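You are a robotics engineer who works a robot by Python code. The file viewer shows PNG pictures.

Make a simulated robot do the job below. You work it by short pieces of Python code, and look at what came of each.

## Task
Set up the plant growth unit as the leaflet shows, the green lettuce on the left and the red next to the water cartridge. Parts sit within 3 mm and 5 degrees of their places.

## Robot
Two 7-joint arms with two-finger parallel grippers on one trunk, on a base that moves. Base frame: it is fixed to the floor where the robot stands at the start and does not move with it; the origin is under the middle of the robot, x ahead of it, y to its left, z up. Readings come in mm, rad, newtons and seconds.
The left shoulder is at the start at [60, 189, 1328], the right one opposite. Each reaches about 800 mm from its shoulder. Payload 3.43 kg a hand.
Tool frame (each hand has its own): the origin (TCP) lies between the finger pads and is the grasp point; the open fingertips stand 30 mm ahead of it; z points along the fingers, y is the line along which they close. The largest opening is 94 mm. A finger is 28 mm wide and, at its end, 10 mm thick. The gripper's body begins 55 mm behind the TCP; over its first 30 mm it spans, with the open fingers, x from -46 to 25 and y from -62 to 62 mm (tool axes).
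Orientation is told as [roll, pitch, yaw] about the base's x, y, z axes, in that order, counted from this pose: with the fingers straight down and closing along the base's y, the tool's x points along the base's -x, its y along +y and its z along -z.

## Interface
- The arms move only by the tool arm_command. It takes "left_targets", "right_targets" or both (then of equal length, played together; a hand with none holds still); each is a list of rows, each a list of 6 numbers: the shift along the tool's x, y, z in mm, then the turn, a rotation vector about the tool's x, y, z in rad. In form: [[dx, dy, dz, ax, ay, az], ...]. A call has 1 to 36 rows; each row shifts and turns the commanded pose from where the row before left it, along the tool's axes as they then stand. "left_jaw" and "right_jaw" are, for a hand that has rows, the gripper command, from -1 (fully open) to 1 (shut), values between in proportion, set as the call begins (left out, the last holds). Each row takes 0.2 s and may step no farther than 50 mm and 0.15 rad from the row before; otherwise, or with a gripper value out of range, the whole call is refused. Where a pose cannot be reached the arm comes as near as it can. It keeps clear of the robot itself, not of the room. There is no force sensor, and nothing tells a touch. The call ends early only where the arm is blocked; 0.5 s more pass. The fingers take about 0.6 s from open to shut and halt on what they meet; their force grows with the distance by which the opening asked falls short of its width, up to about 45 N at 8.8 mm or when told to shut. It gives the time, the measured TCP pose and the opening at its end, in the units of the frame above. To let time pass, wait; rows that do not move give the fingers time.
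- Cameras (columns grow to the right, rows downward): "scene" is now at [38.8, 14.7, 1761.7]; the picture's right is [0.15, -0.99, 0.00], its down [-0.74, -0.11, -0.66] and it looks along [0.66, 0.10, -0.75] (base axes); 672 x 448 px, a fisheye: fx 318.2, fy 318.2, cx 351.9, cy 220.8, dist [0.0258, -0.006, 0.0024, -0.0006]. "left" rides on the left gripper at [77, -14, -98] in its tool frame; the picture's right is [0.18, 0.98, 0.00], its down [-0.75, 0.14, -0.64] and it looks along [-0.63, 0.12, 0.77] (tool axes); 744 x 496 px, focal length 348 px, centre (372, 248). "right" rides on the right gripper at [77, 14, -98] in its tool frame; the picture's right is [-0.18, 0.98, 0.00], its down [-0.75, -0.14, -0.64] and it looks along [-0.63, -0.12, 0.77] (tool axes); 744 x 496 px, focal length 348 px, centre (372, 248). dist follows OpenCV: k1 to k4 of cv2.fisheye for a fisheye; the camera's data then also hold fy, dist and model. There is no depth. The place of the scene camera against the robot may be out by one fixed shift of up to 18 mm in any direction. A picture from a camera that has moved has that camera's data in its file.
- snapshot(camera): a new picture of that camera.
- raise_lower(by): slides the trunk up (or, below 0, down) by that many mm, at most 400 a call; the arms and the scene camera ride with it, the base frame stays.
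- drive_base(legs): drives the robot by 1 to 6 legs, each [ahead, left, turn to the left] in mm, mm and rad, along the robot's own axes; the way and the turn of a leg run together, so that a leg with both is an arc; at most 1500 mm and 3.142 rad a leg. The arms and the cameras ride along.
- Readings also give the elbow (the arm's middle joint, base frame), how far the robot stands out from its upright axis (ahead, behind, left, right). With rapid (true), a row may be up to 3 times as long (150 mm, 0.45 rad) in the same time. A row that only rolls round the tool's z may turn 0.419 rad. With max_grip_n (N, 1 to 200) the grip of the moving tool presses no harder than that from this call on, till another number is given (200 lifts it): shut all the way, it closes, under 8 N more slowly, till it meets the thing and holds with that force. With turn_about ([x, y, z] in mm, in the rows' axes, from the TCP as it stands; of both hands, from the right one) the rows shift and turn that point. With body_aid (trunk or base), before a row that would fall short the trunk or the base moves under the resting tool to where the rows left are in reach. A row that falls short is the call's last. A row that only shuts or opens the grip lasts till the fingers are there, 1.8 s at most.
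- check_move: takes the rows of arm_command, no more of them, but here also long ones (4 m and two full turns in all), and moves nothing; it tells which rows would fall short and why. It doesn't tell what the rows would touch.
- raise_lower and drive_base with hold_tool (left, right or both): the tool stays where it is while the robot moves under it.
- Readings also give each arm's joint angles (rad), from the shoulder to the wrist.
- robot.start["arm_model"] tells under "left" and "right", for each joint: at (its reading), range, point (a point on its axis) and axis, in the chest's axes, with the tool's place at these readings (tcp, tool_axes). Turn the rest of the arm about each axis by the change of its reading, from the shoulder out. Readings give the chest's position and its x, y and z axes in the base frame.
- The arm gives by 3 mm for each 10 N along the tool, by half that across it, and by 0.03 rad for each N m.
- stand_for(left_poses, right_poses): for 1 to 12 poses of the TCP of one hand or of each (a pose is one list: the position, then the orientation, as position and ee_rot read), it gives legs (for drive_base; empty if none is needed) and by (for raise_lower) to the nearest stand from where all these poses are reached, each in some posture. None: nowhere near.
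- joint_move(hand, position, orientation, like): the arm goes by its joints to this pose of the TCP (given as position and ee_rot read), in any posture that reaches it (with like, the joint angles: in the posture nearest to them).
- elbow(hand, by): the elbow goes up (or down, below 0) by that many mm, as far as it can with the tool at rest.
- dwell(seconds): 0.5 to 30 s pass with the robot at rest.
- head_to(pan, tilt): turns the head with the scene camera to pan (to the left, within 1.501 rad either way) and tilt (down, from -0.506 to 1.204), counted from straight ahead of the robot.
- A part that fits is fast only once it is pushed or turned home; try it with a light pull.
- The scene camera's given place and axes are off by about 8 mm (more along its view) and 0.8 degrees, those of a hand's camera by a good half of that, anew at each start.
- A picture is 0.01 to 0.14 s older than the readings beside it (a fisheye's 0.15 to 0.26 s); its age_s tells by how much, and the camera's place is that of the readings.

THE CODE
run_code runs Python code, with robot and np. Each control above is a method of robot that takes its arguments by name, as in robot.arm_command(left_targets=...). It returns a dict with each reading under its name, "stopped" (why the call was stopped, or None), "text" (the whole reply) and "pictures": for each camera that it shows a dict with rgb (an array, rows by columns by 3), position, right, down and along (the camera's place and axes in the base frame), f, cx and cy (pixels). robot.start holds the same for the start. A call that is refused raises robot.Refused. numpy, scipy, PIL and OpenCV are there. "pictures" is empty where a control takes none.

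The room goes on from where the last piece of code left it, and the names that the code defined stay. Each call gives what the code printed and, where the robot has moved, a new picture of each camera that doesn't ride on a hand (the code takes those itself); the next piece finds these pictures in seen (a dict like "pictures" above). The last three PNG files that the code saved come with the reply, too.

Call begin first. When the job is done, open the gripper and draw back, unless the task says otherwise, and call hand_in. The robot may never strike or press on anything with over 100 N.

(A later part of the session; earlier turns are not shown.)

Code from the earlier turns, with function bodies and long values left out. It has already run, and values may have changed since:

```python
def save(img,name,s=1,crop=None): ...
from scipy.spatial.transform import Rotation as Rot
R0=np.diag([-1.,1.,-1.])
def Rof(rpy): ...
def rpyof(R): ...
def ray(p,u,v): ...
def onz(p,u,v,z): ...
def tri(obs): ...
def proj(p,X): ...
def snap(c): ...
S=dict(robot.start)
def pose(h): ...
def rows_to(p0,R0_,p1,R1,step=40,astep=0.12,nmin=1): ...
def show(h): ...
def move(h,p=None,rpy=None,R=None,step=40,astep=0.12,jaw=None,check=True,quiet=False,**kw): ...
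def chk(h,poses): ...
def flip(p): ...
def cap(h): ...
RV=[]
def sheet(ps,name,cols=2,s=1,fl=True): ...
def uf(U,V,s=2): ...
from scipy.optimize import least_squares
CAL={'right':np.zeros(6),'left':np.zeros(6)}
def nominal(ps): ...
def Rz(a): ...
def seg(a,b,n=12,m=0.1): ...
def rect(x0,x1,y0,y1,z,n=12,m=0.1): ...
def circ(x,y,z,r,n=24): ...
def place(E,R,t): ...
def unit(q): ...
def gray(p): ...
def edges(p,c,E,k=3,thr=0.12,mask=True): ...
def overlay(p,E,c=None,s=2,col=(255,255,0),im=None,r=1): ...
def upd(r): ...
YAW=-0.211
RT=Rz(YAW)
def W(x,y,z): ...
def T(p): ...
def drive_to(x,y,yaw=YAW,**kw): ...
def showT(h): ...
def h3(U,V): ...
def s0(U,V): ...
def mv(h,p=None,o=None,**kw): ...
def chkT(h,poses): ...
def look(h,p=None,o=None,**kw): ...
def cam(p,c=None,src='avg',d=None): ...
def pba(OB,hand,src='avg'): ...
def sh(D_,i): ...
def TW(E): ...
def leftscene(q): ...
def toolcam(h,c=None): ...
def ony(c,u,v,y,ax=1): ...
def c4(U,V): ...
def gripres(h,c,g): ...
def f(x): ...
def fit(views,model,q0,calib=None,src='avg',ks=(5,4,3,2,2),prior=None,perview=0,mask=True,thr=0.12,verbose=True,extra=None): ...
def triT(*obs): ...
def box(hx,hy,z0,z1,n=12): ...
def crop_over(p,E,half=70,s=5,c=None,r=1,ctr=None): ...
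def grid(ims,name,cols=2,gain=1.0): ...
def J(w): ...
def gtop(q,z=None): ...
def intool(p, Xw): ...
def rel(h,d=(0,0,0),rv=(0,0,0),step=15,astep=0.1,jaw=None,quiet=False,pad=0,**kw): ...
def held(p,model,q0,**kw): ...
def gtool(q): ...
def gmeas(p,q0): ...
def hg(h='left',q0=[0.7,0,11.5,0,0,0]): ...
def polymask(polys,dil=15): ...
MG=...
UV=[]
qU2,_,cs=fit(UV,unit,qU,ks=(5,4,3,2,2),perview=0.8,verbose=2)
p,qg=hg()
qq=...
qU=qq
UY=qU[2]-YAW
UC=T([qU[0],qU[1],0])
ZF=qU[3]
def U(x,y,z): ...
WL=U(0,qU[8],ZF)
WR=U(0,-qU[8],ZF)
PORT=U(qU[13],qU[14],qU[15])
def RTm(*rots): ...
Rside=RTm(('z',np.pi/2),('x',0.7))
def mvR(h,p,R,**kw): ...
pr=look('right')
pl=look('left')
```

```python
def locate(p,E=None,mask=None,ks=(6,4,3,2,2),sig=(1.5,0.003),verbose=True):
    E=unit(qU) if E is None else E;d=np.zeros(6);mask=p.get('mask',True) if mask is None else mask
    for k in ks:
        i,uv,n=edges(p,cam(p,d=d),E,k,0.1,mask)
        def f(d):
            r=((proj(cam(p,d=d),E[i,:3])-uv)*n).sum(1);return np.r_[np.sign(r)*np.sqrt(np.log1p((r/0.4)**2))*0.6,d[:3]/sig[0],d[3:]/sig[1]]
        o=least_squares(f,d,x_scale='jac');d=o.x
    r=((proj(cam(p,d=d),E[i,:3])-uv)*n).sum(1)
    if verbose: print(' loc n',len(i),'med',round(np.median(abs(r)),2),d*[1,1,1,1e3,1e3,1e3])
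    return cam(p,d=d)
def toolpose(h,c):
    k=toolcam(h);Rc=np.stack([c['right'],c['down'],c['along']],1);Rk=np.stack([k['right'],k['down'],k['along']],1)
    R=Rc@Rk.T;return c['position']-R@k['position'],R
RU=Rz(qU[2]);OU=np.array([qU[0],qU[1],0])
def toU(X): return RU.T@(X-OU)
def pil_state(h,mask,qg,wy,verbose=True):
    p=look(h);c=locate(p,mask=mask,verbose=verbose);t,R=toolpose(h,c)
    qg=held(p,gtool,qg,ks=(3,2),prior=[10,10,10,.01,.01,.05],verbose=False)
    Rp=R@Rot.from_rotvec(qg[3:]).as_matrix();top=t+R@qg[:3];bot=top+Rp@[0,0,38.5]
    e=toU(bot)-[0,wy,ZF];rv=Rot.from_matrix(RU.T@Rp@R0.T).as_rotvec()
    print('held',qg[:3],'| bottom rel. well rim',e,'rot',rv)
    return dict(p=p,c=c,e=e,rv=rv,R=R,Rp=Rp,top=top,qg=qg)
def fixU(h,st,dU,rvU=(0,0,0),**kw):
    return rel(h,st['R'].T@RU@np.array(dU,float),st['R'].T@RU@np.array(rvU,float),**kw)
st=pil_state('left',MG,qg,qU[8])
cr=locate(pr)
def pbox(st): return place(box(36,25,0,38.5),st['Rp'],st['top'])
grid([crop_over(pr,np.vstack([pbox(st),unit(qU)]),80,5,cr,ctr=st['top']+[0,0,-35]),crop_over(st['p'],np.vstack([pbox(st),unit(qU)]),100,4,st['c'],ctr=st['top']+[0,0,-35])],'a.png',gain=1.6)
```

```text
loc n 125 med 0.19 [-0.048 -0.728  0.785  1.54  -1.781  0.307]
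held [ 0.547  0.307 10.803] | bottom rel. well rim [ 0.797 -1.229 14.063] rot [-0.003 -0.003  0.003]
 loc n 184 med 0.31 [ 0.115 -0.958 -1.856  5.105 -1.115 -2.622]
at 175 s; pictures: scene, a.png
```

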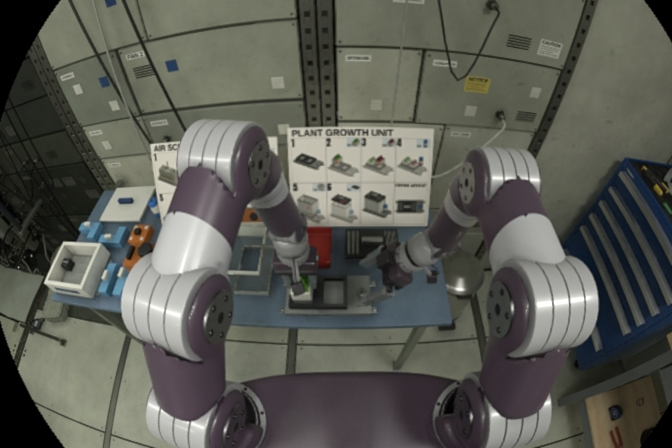

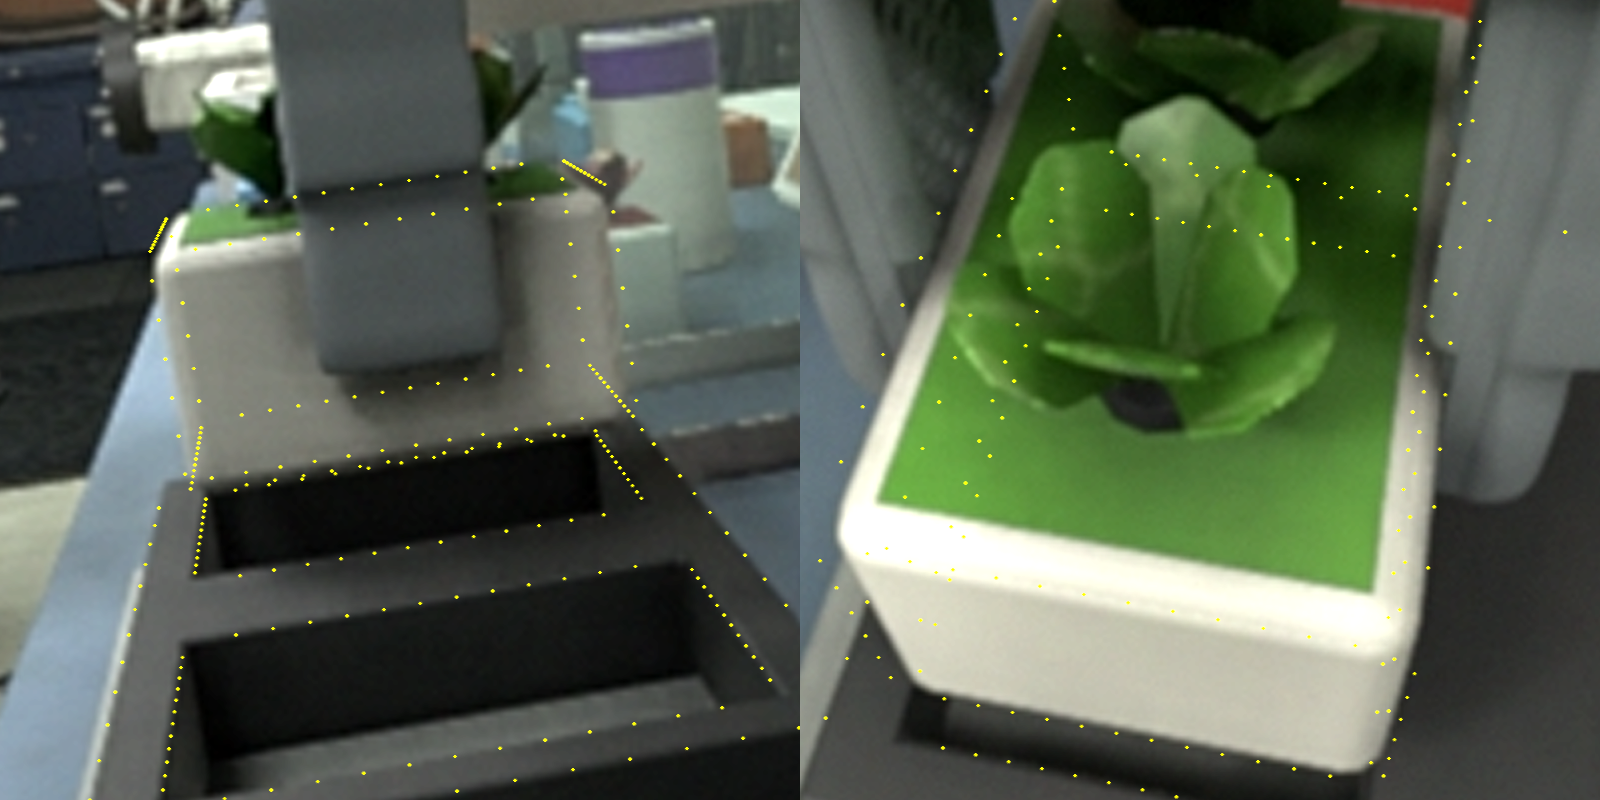

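```python
fixU('left',st,[-st['e'][0],-st['e'][1],-7],-st['rv'],step=4)
st=pil_state('left',MG,qg,qU[8])
fixU('left',st,[-st['e'][0],-st['e'][1],3-st['e'][2]],-st['rv'],step=2)
st=pil_state('left',MG,qg,qU[8])
pr=cap('right');cr=locate(pr)
grid([crop_over(pr,np.vstack([pbox(st)]),80,5,cr,ctr=st['top']+[0,0,-35]),crop_over(st['p'],np.vstack([pbox(st)]),100,4,st['c'],ctr=st['top']+[0,0,-35])],'a.png',gain=1.6)
```

```text
left T [ 531.754 -175.523  912.8  ] [0.006 0.003 0.007] w 49.2 J [-0.211, 0.67, 0.372, 1.831, -0.017, 0.269, 0.218]
 loc n 124 med 0.2 [-0.899 -0.772  1.787  1.895 -0.177 -0.718]
held [ 0.548  0.324 10.889] | bottom rel. well rim [0.53  0.751 7.15 ] rot [ 0.007  0.001 -0.006]
left T [ 530.721 -177.381  910.2  ] [-0.004  0.002  0.016] w 49.2 J [-0.211, 0.679, 0.377, 1.829, 0.014, 0.255, 0.197]
 loc n 114 med 0.19 [-1.125 -1.177  0.334  2.988 -0.525 -0.016]
held [ 0.539  0.31  10.853] | bottom rel. well rim [-0.668 -0.684  2.939] rot [-0.002  0.     0.003]
 loc n 163 med 0.3 [ 0.04  -0.874 -1.044  1.357  0.353 -3.077]
at 177 s; pictures: scene, a.png
```

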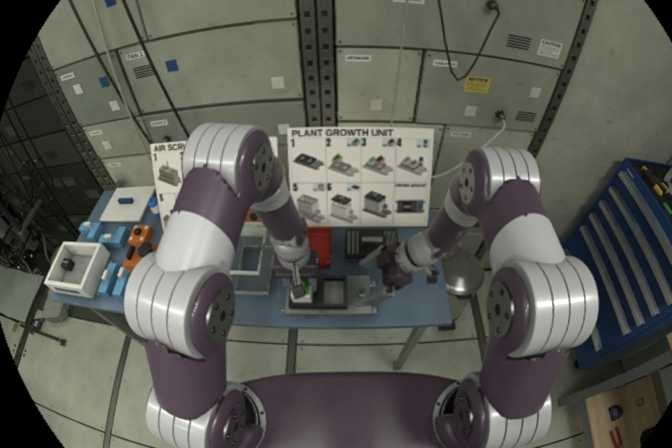

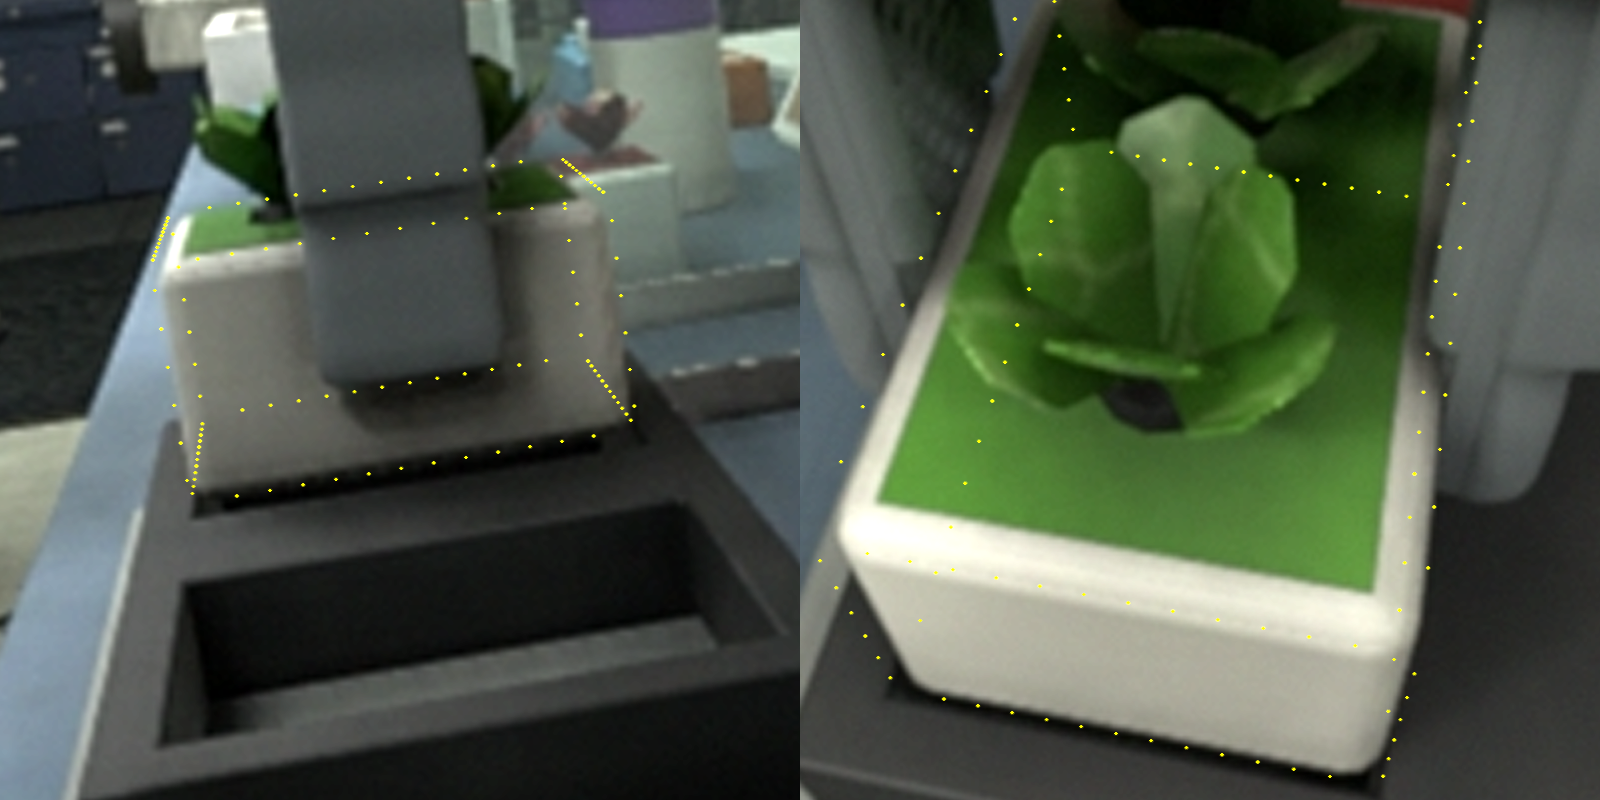

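```python
fixU('left',st,[-0.3*st['e'][0],-0.3*st['e'][1],-1.5],step=2)
st=pil_state('left',MG,qg,qU[8])
if abs(st['e'][0])<1.0 and abs(st['e'][1])<0.8:
    fixU('left',st,[0,0,-5-st['e'][2]],step=1.5)
    st=pil_state('left',MG,qg,qU[8])
pr=cap('right');cr=locate(pr)
grid([crop_over(pr,np.vstack([pbox(st)]),80,5,cr,ctr=st['top']+[0,0,-35]),crop_over(st['p'],np.vstack([pbox(st)]),100,4,st['c'],ctr=st['top']+[0,0,-35])],'a.png',gain=1.6)
```

```text
left T [ 530.448 -177.542  907.1  ] [-0.004  0.002  0.016] w 49.2 J [-0.211, 0.684, 0.379, 1.826, 0.016, 0.253, 0.195]
 loc n 110 med 0.19 [-1.078 -0.933  1.216  2.17  -0.699  0.107]
held [ 0.566  0.312 10.885] | bottom rel. well rim [-0.91  -0.764  1.227] rot [-0.002  0.003  0.004]
left T [ 531.168 -177.081  901.   ] [-0.004  0.002  0.016] w 49.2 J [-0.209, 0.702, 0.384, 1.815, 0.016, 0.241, 0.194]
 loc n 105 med 0.2 [-1.206 -0.606  1.578  2.374 -0.475 -0.192]
held [ 0.544  0.303 10.839] | bottom rel. well rim [-0.477 -0.188 -5.252] rot [-0.001  0.     0.003]
 loc n 164 med 0.28 [-0.084 -0.847 -1.206  2.303 -0.47  -3.325]
at 180 s; pictures: scene, a.png
```

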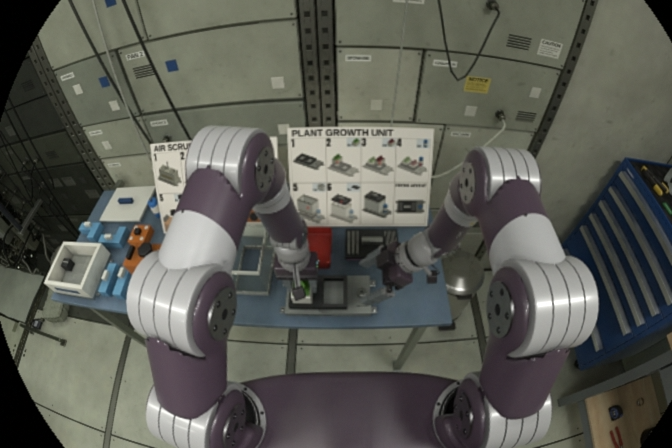

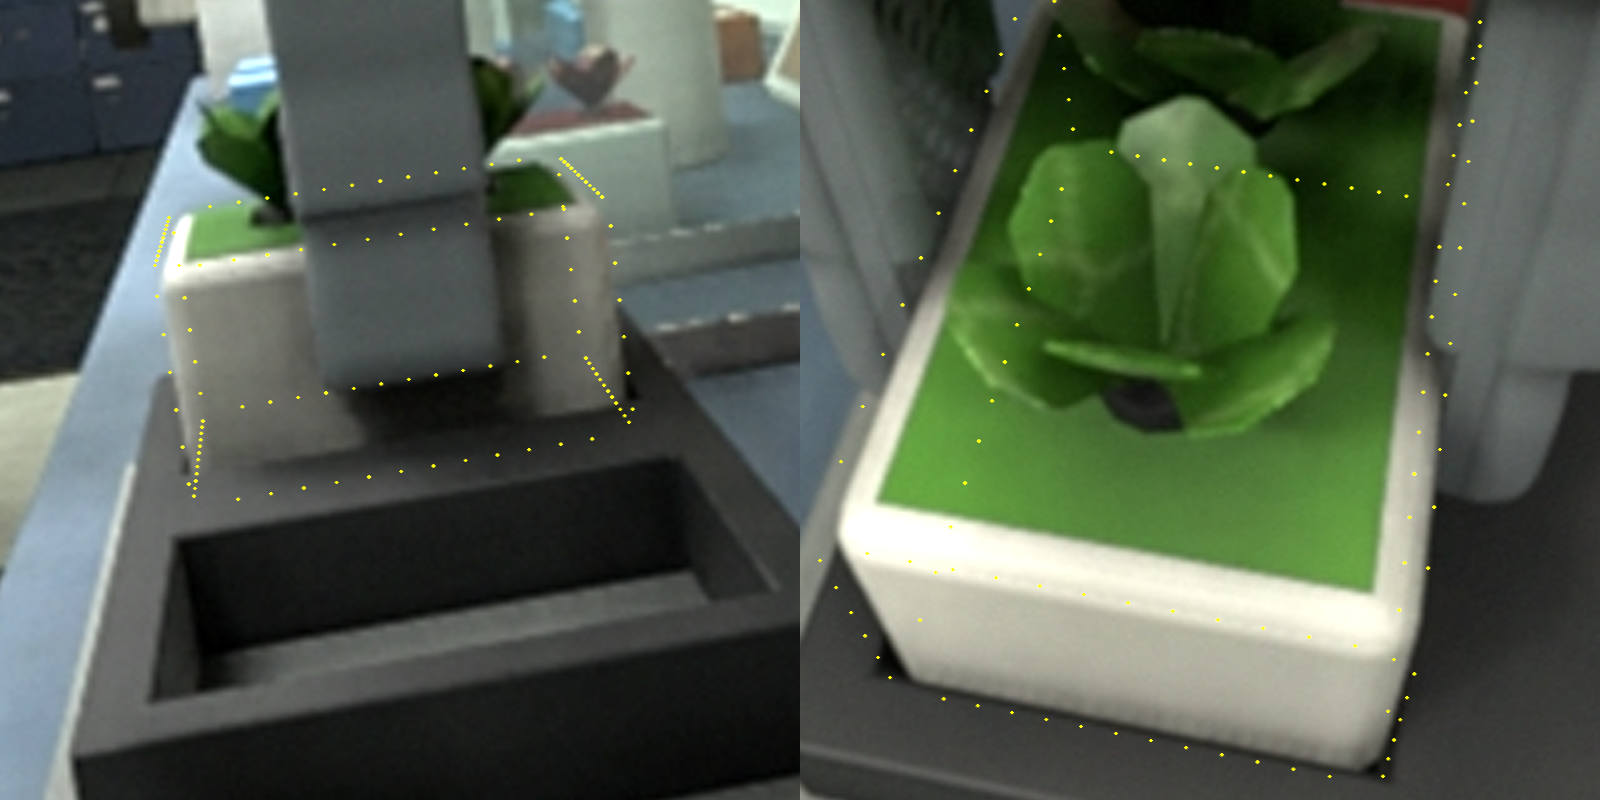

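```python
fixU('left',st,[0,0,-7],step=2);st=pil_state('left',MG,qg,qU[8])
fixU('left',st,[0,0,-18-st['e'][2]],step=1.5);st=pil_state('left',MG,qg,qU[8])
pr=cap('right');cr=locate(pr);im1=crop_over(pr,pbox(st)[:1],80,5,cr,ctr=st['top']+[0,0,-15])
rel('left',jaw=J(58),pad=4)
p=look('left');c=locate(p,mask=MG)
def seat(p,c,wy,z0=875.5):
    v=dict(p);v['cam']=c
    def m(q): return place(np.vstack(rect(-31.75,31.75,-20.8,20.8,0,16,0.05)),RU@Rot.from_rotvec(q[3:]).as_matrix(),OU+RU@np.array([q[0],q[1]+wy,q[2]]))
    q,_,_=fit([v],m,[0,0,z0,0,0,0],mask=False,ks=(6,4,3,2),prior=[10,10,10,.05,.05,.05],verbose=False);print('seat (dx,dy,top z, rot)',q);return q,m(q)
q,E=seat(p,c,qU[8])
pr=cap('right');im2=crop_over(pr,E,80,5,cr,ctr=st['top']+[0,0,-15])
grid([im1,im2],'a.png',gain=1.6)
```

```text
left T [ 530.441 -177.032  894.   ] [-0.003  0.     0.014] w 49.2 J [-0.211, 0.719, 0.389, 1.803, 0.014, 0.229, 0.195]
 loc n 103 med 0.22 [-0.88  -0.806  1.092  2.338 -0.434 -0.346]
held [ 0.532  0.32  10.89 ] | bottom rel. well rim [ -0.482  -0.595 -12.199] rot [-0.    -0.     0.003]
left T [ 531.286 -178.589  888.5  ] [0.001 0.    0.014] w 49.2 J [-0.213, 0.731, 0.393, 1.794, 0.002, 0.222, 0.209]
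 loc n 101 med 0.21 [-1.251 -0.362  2.132  1.684 -0.216 -0.576]
held [ 0.561  0.325 10.89 ] | bottom rel. well rim [ -0.599  -0.638 -16.161] rot [0.002 0.001 0.003]
 loc n 155 med 0.21 [ 0.073 -1.056 -1.489  3.823 -0.37  -2.698]
left T [ 531.328 -178.785  888.5  ] [0.001 0.    0.012] w 58.1 J [-0.213, 0.731, 0.393, 1.794, 0.0, 0.222, 0.211]
 loc n 98 med 0.23 [-1.251 -0.403  2.072  1.616 -0.449  0.065]
seat (dx,dy,top z, rot) [ -0.339  -0.82  878.664   0.008  -0.002  -0.001]
at 185 s; pictures: scene, a.png
```

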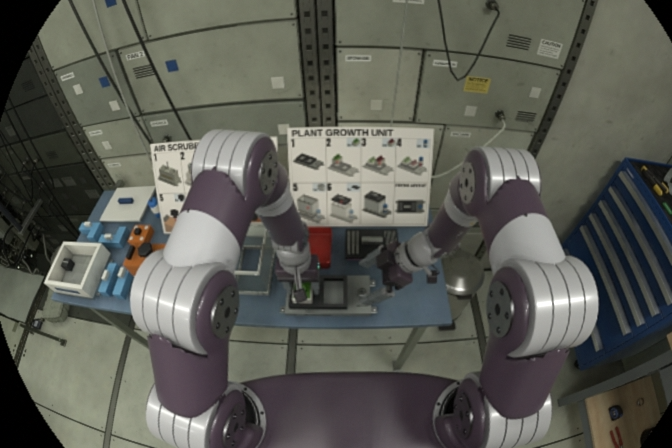

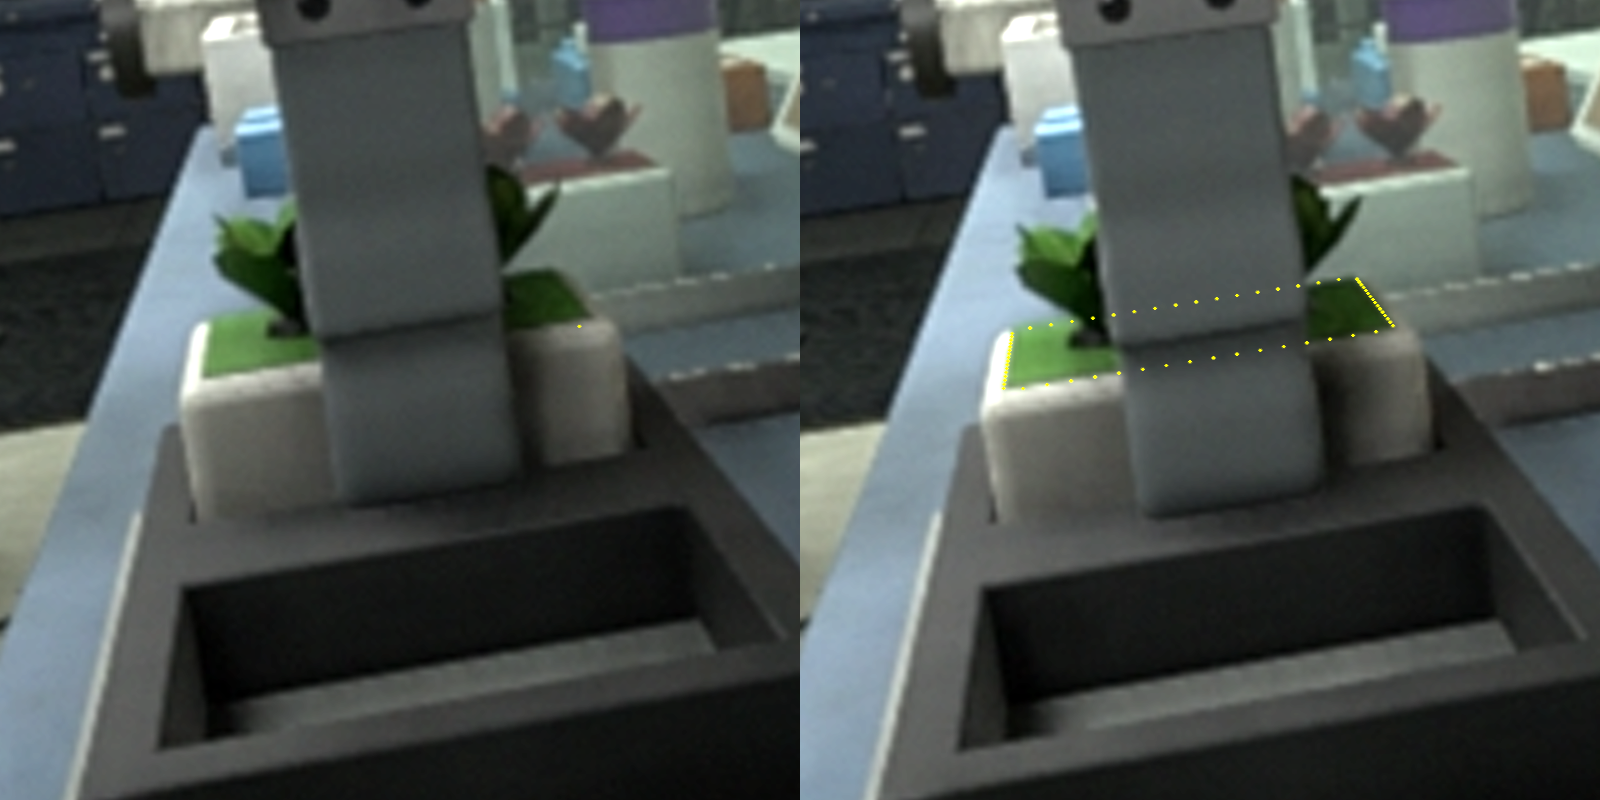

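```python
rel('left',(0,0,-30),step=6);rel('left',(0,0,-70),step=20,jaw=-1)
pr=cap('right');cr=locate(pr)
def wellfloor(q): 
    z,=q;wx,wy,wc=qU[6:9]
    return place(np.vstack([seg((wx,-wc-wy,z),(wx,-wc+wy,z),16,0.2)]),RU,OU)
def wellfloor2(q): 
    z,=q;wx,wy,wc=qU[6:9]
    return place(np.vstack([seg((-wx,-wc+wy,z),(wx,-wc+wy,z),16,0.2)]),RU,OU)
vs=[]
for v in (RV[0],RV[1],RV[6],RV[8],pl):
    w=dict(v);w['cam']=locate(v,mask=MG if v['hand']=='left' else True,verbose=False);vs.append(w)
for w in vs: print(fit([w],wellfloor,[839],ks=(5,3),mask=False,verbose=False)[0],end=' ')
w=dict(pr);w['cam']=cr;print('side',fit([w],wellfloor2,[839],ks=(6,3),mask=False,verbose=False)[0])
p=look('left');q,E=seat(p,locate(p),qU[8],878)
save(flip(p),'a.png',2)
```

```text
left T [ 529.659 -180.063  919.6  ] [0.001 0.    0.014] w 58.2 J [-0.216, 0.653, 0.374, 1.84, 0.0, 0.276, 0.213]
left T [ 530.358 -176.641  990.6  ] [0.001 0.    0.014] w 94.1 J [-0.208, 0.478, 0.309, 1.911, 0.0, 0.442, 0.206]
 loc n 166 med 0.28 [-0.178 -0.833 -0.799  0.619  0.369 -3.044]
[840.434] [840.068] [839.935] [840.349] [839.981] side [839.44]
 loc n 147 med 0.18 [-0.309 -0.222 -0.281  0.753  0.176  0.926]
seat (dx,dy,top z, rot) [ -3.799  -0.088 893.394   0.022   0.08    0.006]
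at 188 s; pictures: scene, a.png
```

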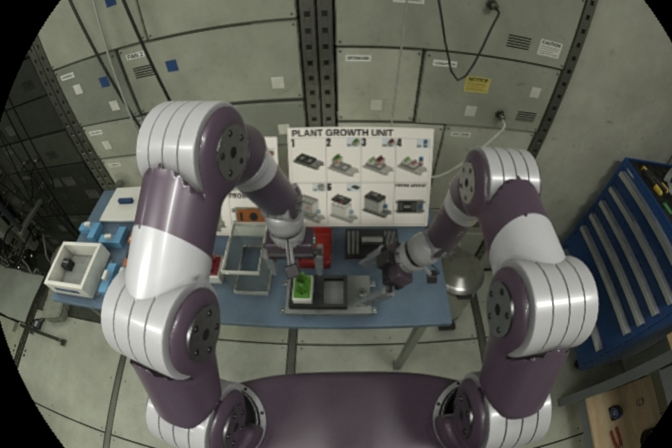

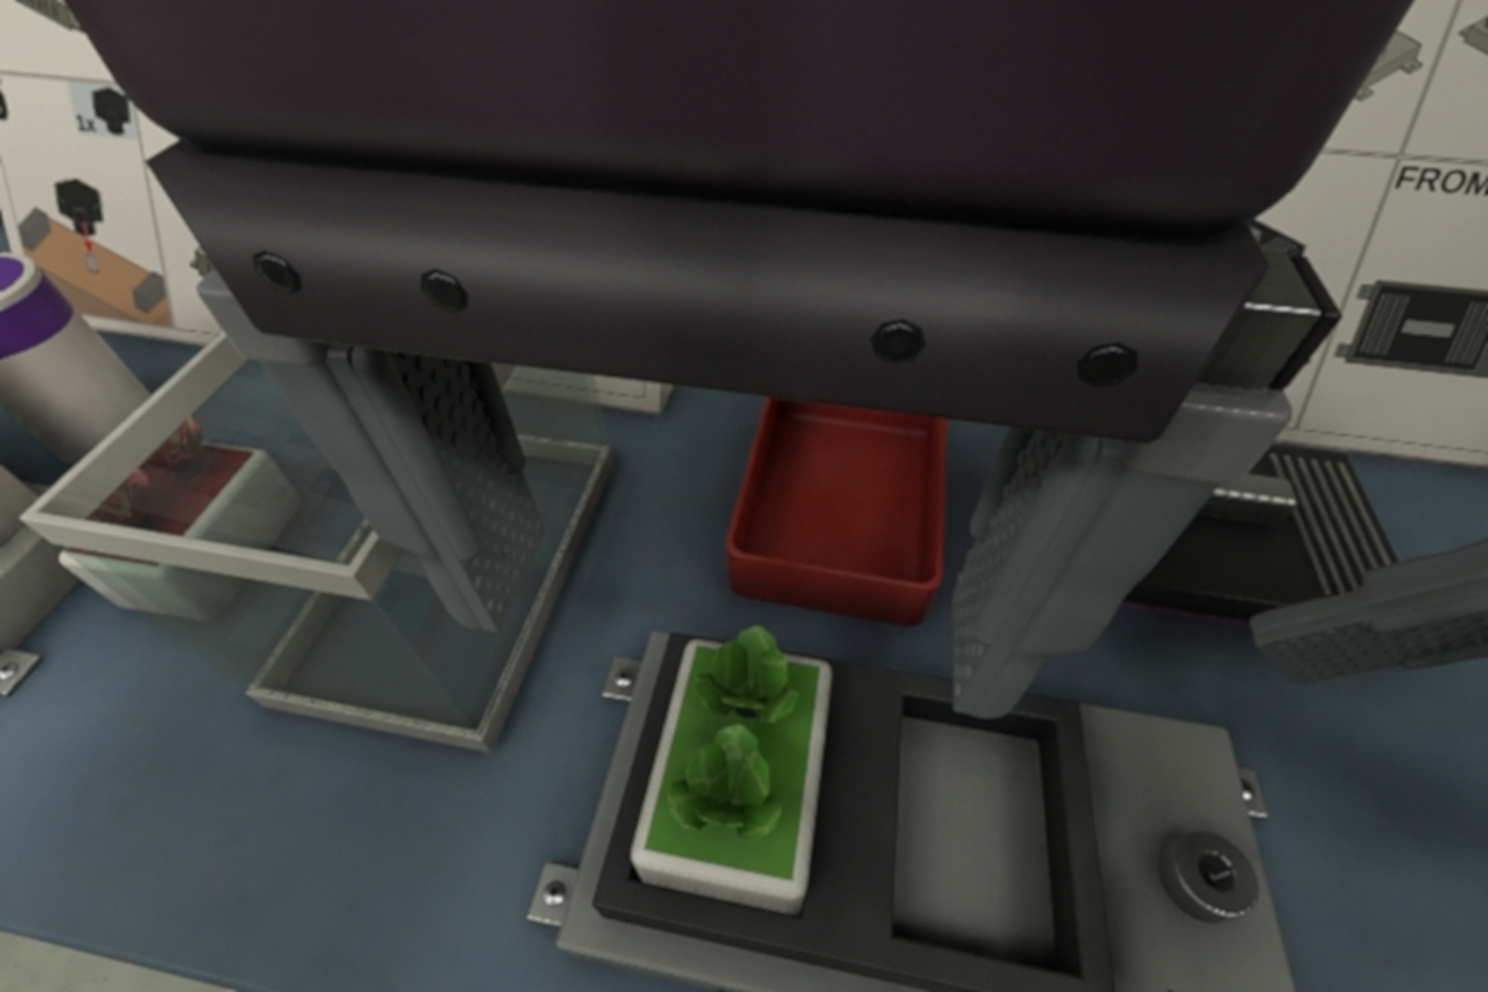

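```python
def seat(p,c,wy,z0=878.5,ks=(2,2,2)):
    v=dict(p);v['cam']=c
    def m(q): return place(np.vstack(rect(-31.75,31.75,-20.8,20.8,0,16,0.05)),RU@Rot.from_rotvec(q[3:]).as_matrix(),OU+RU@np.array([q[0],q[1]+wy,q[2]]))
    q,_,_=fit([v],m,[0,0,z0,0,0,0],mask=False,ks=ks,prior=[10,10,10,.05,.05,.05],verbose=False);print('seat (dx,dy,top z, rot)',q);return q,m(q)
c=locate(p);q,E=seat(p,c,qU[8]);q,E2=seat(pr,cr,qU[8])
grid([crop_over(p,E,70,5,c),crop_over(pr,E,70,5,cr)],'a.png',gain=1.3)
mvR('right',(520,-450,1000),RTm(('z',np.pi/2),('x',0.4)))
mv('right',[500,-540,1040],[0,0,0.3])
mv('left',[520,-130,1040],[0,0,0])
upd(robot.raise_lower(by=70));showT('left');showT('right')
drive_to(130,-110);showT('left');showT('right')
LR=[look('left',[570,85,1080],[0,0,0])]
save(flip(LR[0]),'b.png',2)
```

```text
loc n 147 med 0.18 [-0.309 -0.222 -0.281  0.753  0.176  0.926]
seat (dx,dy,top z, rot) [  0.098  -0.554 877.099   0.009  -0.01   -0.   ]
seat (dx,dy,top z, rot) [ -0.266   0.58  878.115   0.004   0.003  -0.002]
right T [ 517.795 -446.967 1000.3  ] [-0.006 -0.406  1.572] w 94.0 J [0.145, 0.309, 0.564, 1.85, 0.759, 0.606, -2.372]
right T [ 500.905 -543.342 1042.4  ] [-0.008 -0.002  0.293] w 94.0 J [0.194, 0.267, 0.291, 2.065, -0.014, 0.511, -0.459]
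left T [ 520.954 -131.305 1036.9  ] [-0.005 -0.002  0.003] w 94.1 J [-0.084, 0.34, 0.271, 1.986, 0.009, 0.541, 0.065]
left T [ 521.953 -132.625 1106.1  ] [-0.002  0.     0.002] w 94.1 J [-0.084, 0.342, 0.269, 1.988, 0.003, 0.539, 0.07]
right T [ 501.555 -543.509 1111.7  ] [-0.009 -0.001  0.297] w 94.0 J [0.192, 0.304, 0.227, 2.105, -0.016, 0.497, -0.459]
base [ 127.565 -110.944] -0.194 [449.0, 242.0, 261.0, 314.0]
left T [ 528.829   59.68  1105.8  ] [-0.004  0.     0.008] w 94.1 J [-0.084, 0.342, 0.269, 1.988, 0.003, 0.541, 0.068]
right T [ 509.207 -353.39  1111.   ] [-0.008  0.001  0.302] w 94.0 J [0.194, 0.307, 0.227, 2.101, -0.01, 0.503, -0.468]
left T [ 570.695   83.374 1079.5  ] [0.003 0.003 0.002] w 94.1 J [-0.014, 0.503, 0.258, 1.822, -0.007, 0.56, 0.0]
at 198 s; pictures: scene, a.png, b.png
```

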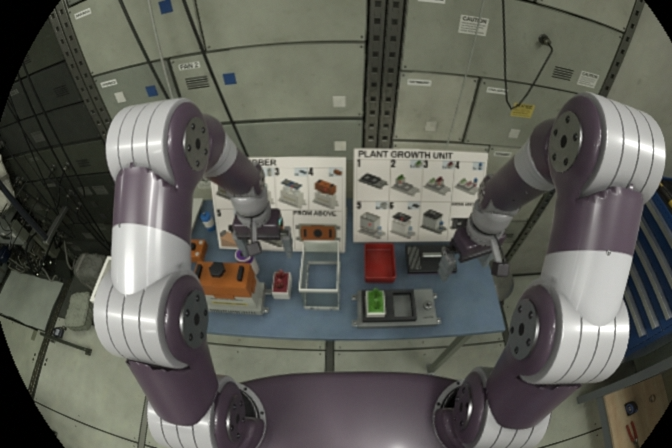

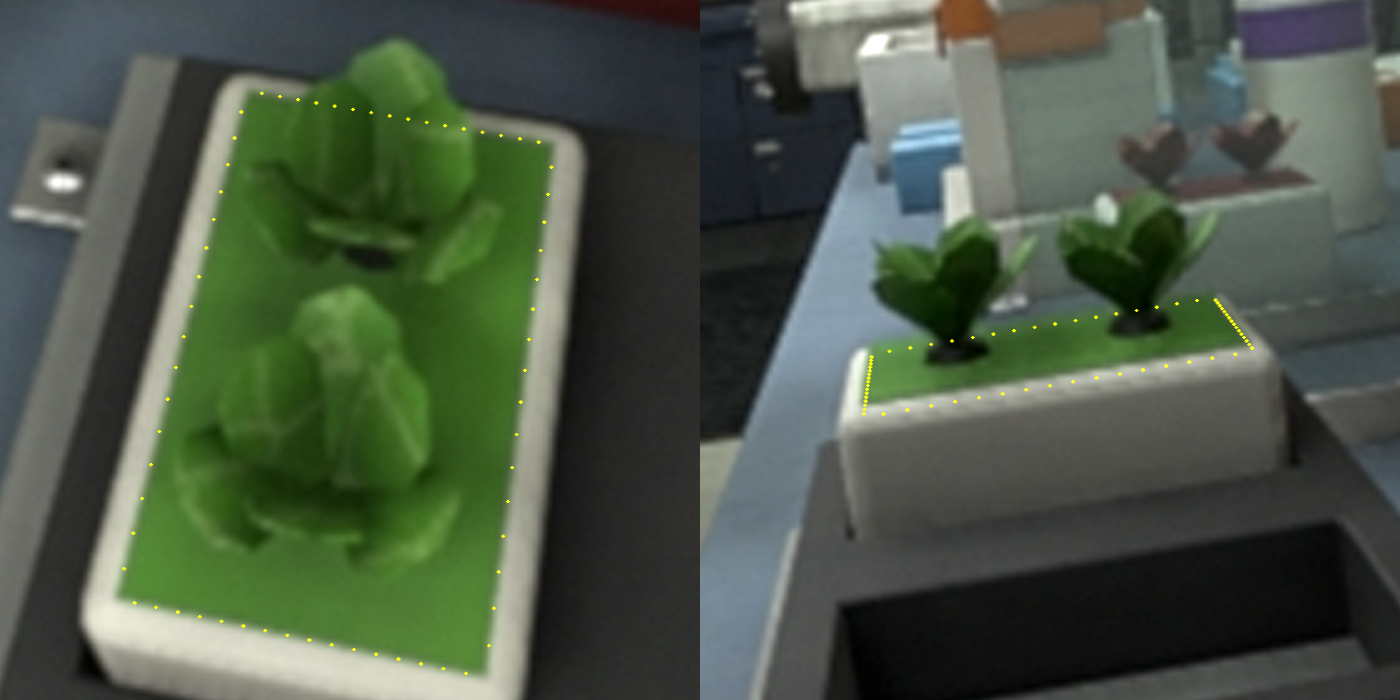

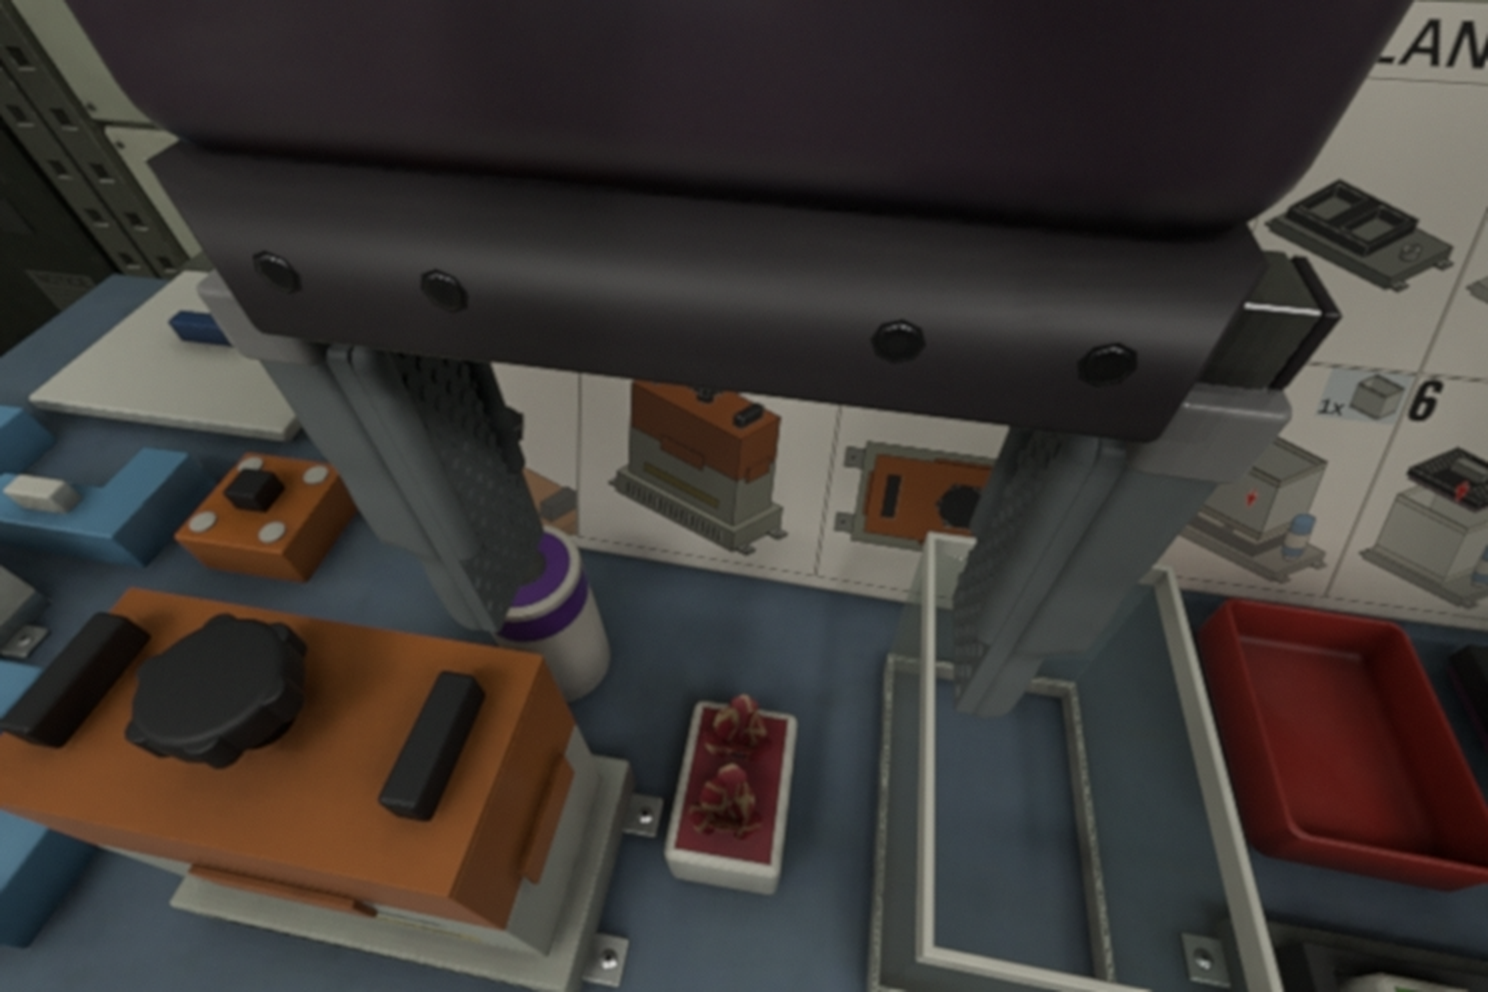

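```python
LR.append(look('left',[560,60,1030],[0,0,0]))
LR.append(look('left',[520,95,1050],[0,0,0]))
save(flip(LR[1]),'a.png',2);save(flip(LR[2]),'b.png',2)
print([T(onz(cam(LR[0]),*uf(*a),856.8)) for a in[(676,846),(771,863),(788,719),(703,707)]])
```

```text
left T [ 558.205   60.041 1029.1  ] [-0.003 -0.006  0.002] w 94.1 J [-0.07, 0.574, 0.333, 1.831, 0.007, 0.398, 0.044]
left T [ 518.67    94.219 1053.   ] [ 0.004  0.001 -0.01 ] w 94.1 J [0.023, 0.431, 0.36, 1.983, -0.01, 0.368, -0.042]
[array([563.727, 109.523, 856.8  ]), array([564.699,  68.766, 856.8  ]), array([627.342,  70.721, 856.8  ]), array([625.738, 111.827, 856.8  ])]
at 201 s; pictures: scene, a.png, b.png
```

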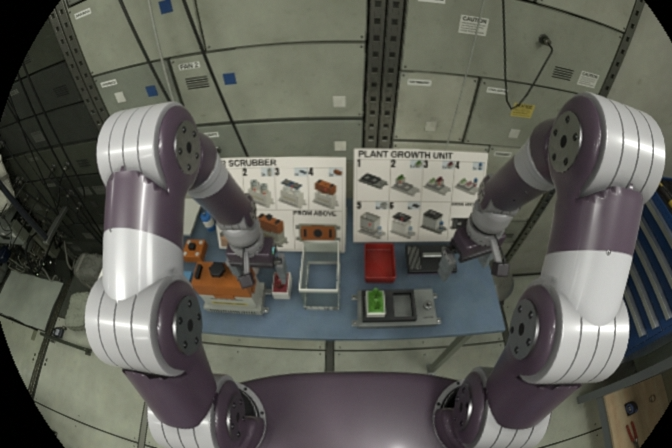

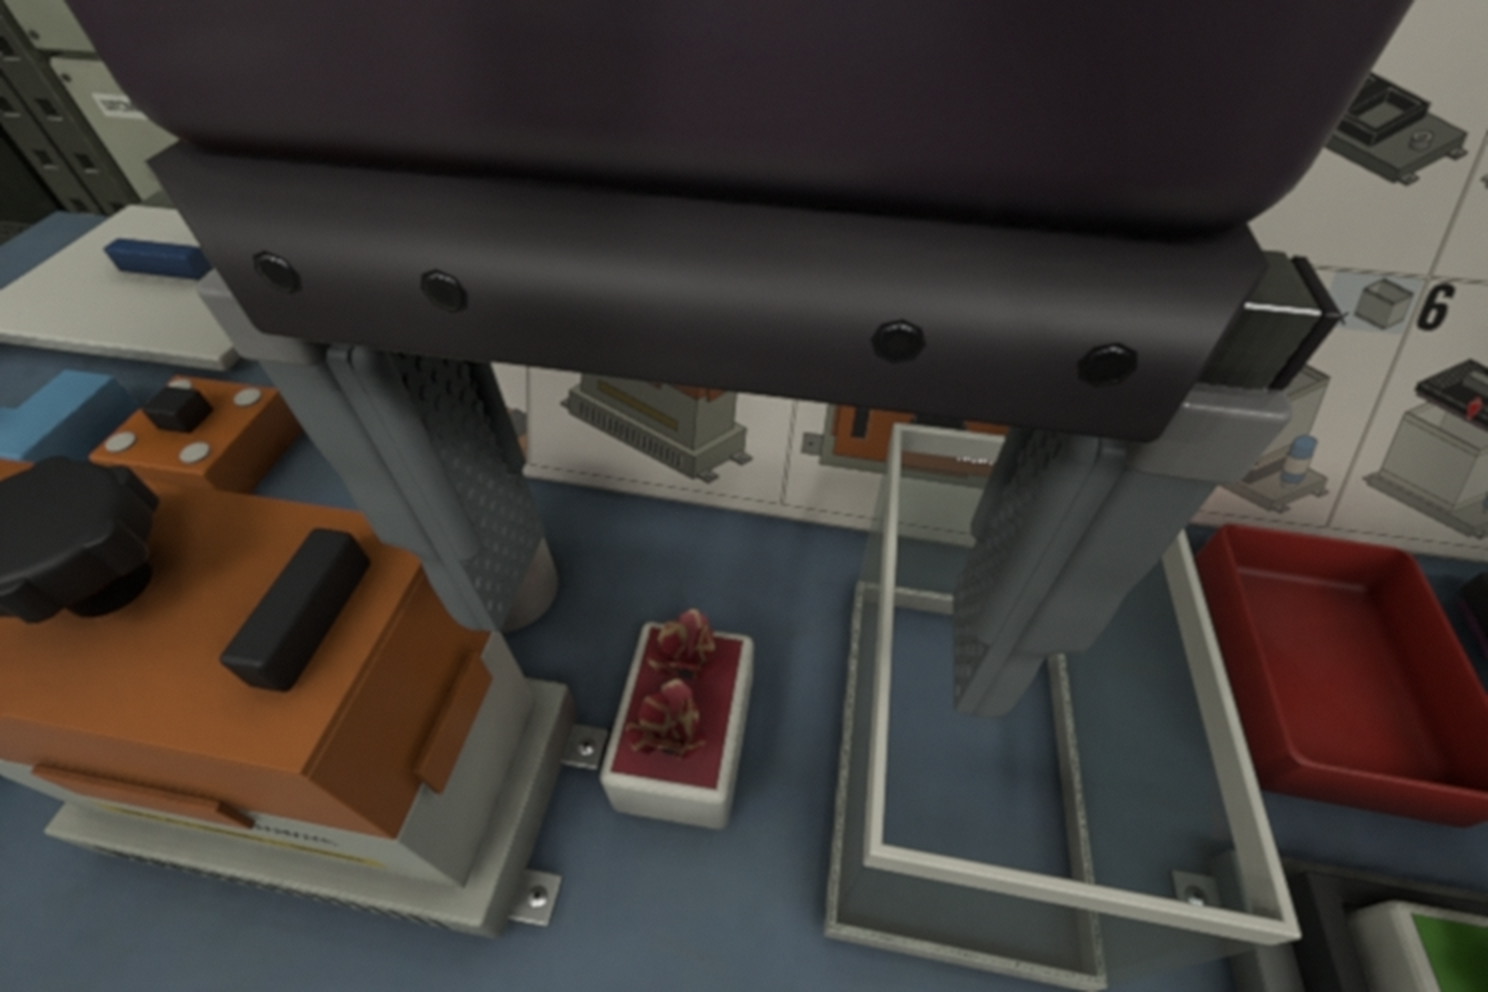

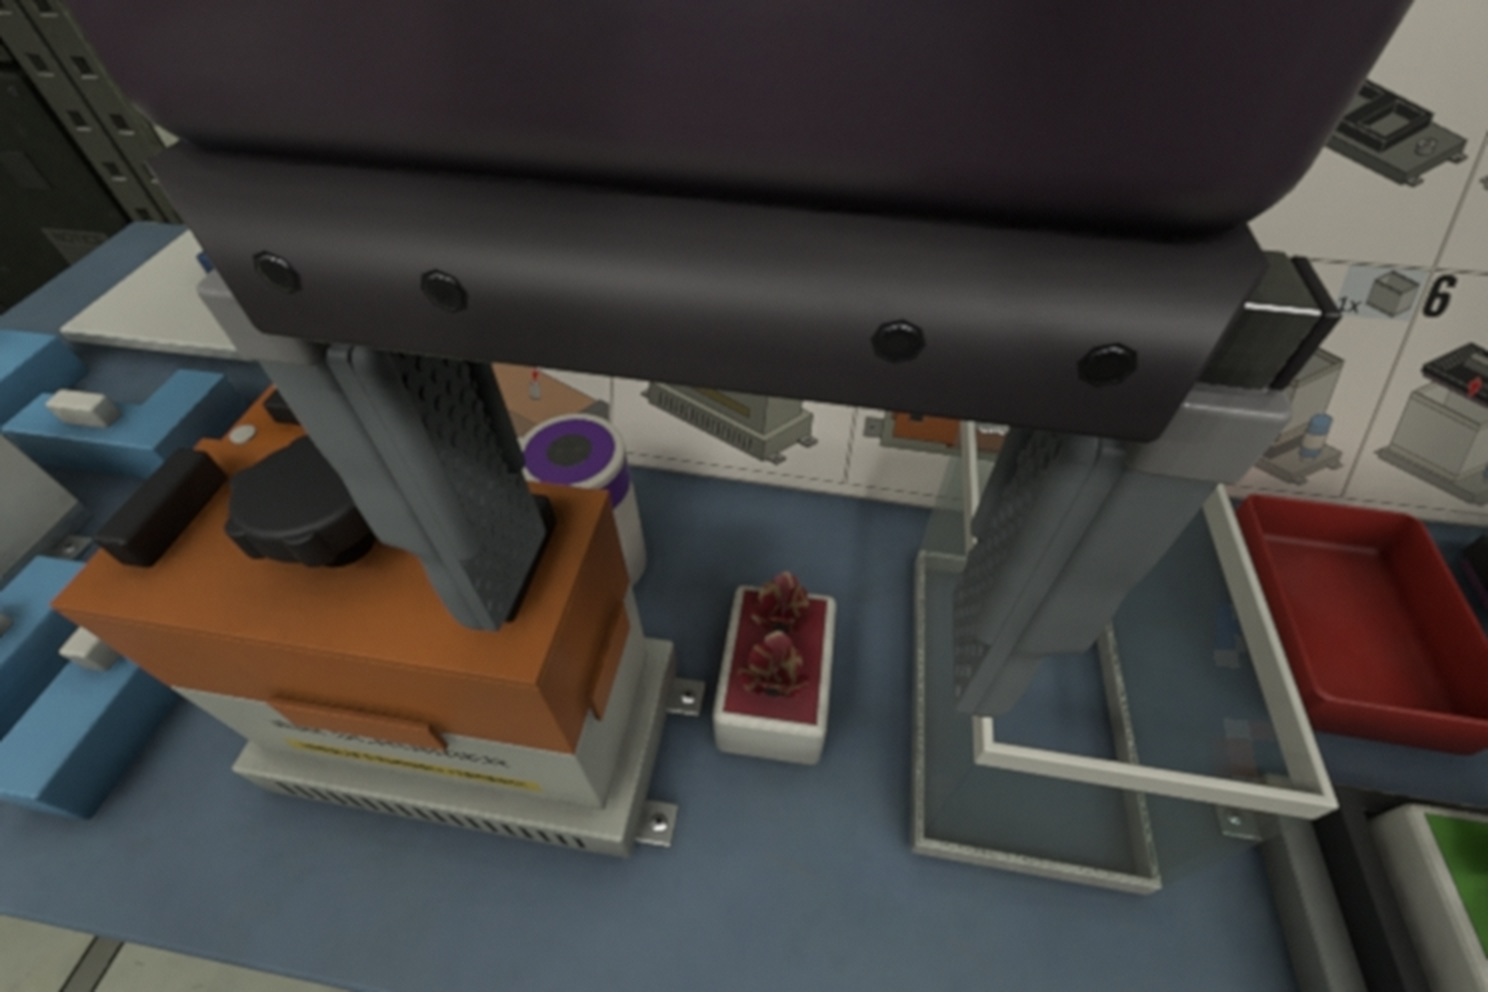

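```python
def t3(n,a,b,c):
    print(n,*triT(*[(p,*uv,2) for p,uv in zip(LR,(a,b,c)) if uv]))
t3('scr top FR',(451,891),(307,772),(537,682))
t3('scr top BR',(541,654),None,(607,490))
t3('scr lid bottom FR',(504,926),(395,835),(574,753))
t3('scr tab',(537,881),(441,792),(602,715))
t3('scr handle',(427,803),(273,672),None)
t3('hood top FL',(918,952),(867,854),(975,755))
t3('hood top BL',(926,533),(894,424),None)
t3('hood top FR',None,(1299,929),(1337,804))
t3('hood bot FL',None,(824,938),(911,852))
t3('hood bot FR',None,(1106,990),(1161,891))
qR,_,cs=fit(LR,gtop,[595.4,90.2,0.025,856.8,31.75,20.8],ks=(3,3,2),prior=[10,10,.1,5,.3,.3],perview=0.8)
```

```text
scr top FR [518.693 152.11  965.48 ] [0.121 0.203 0.139]
scr top BR [587.977 151.984 970.279] [0.128 0.128]
scr lid bottom FR [518.162 152.014 911.56 ] [0.123 0.51  0.596]
scr tab [533.38  147.14  907.644] [0.359 0.518 0.406]
scr handle [535.    162.519 980.379] [0.782 0.782]
hood top FL [533.653  20.285 929.877] [0.493 0.577 0.214]
hood top BL [683.322  22.973 942.73 ] [0.756 0.756]
hood top FR [535.644 -83.268 934.137] [0.559 0.559]
hood bot FL [530.139  20.721 819.182] [0.115 0.115]
hood bot FR [532.006 -80.364 824.465] [0.601 0.601]
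n [54, 50, 52] med [0.105 0.101 0.132]
q [595.706  90.541   0.026 855.679  31.614  20.541]
sd [0.762 0.333 0.003 1.776 0.193 0.134]
at 201 s; pictures: none, as the robot has not moved
```

```python
mv('left',[520,60,1080],[0,0,0])
mv('left',[520,30,1080],[0,0,np.pi/2],jaw=J(62))
chk('right',[(W(510,-300,1110),RTm(('z',np.pi/2),('x',0.5))),(W(515,-180,1130),RTm(('z',np.pi/2),('x',1.15)))])
```

```text
left T [ 519.554   60.966 1079.2  ] [-0.002 -0.005  0.002] w 94.1 J [-0.075, 0.367, 0.328, 2.002, 0.005, 0.438, 0.054]
left T [ 521.961   28.245 1082.1  ] [ 0.003 -0.002  1.579] w 62.0 J [-0.171, 0.368, 0.335, 1.97, -0.002, 0.469, 1.731]
right hand would fall short: row 2 (row 2: joint 6 at its end (1 is at the shoulder); short by 59.0 mm and 0.314 rad; another posture of the arm reaches the last pose; with body_aid the robot looks for a place from which the rows are in reach)
at 206 s; pictures: scene
```

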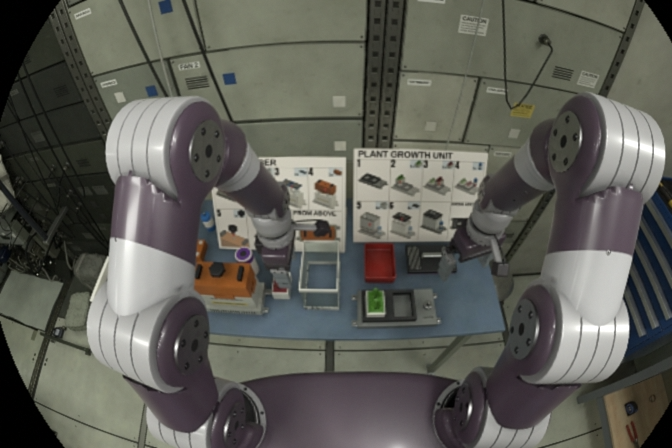

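```python
AM=robot.start['arm_model']
def fk(h,q,allp=False):
    m=AM[h];R=np.eye(3);t=np.zeros(3);pts=[]
    for i in range(7):
        a=np.array(m['axis'][i]);a=a/np.linalg.norm(a);p=np.array(m['point'][i]);pts.append(R@p+t)
        Ri=Rot.from_rotvec(a*(q[i]-m['at'][i])).as_matrix()
        t=t+R@(p-Ri@p);R=R@Ri
    C=np.array(S['chest axes']).T;c=np.array(S['chest position'])
    out=(c+C@(R@np.array(m['tcp'])+t),C@R@np.array(m['tool_axes']).T)
    return out+([c+C@p for p in pts],) if allp else out
for h in('left','right'):
    p_,R_=fk(h,S[h+'_joint angles']);print(p_-pose(h)[0],Rot.from_matrix(R_.T@pose(h)[1]).as_rotvec())
def ik(h,p,R,q0,w=0.3):
    rg=np.array(AM[h]['range']);lo,hi=rg[:,0]+0.03,rg[:,1]-0.03
    def f(q):
        a,b=fk(h,q);return np.r_[a-p,300*Rot.from_matrix(b.T@R).as_rotvec(),w*(q-q0)]
    o=least_squares(f,np.clip(q0,lo+1e-3,hi-1e-3),bounds=(lo,hi));return o.x,np.linalg.norm(o.fun[:6])
def iks(h,p,R):
    out=[]
    for j5 in(-1.5,0,1.5):
        for j6 in(-1.2,0.5):
            for j7 in(-2,0,2):
                q,e=ik(h,p,R,np.array([0.2,0.5,0.35,1.8,j5,j6,j7]))
                if e<1 and not any(np.abs(q-o)[4:].max()<0.3 for o in out): out.append(q)
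    return out
Rv=RTm(('z',np.pi/2),('x',1.15))
for q in iks('right',W(515,-180,1130),Rv): print(q)
```

```text
[-2.147  0.085 -2.356] [-0.003 -0.    -0.001]
[-2.114  1.1   -3.096] [0.    0.001 0.   ]
[ 0.228  0.626  0.232  2.057 -1.871 -1.207  0.237]
at 206 s; pictures: none, as the robot has not moved
```

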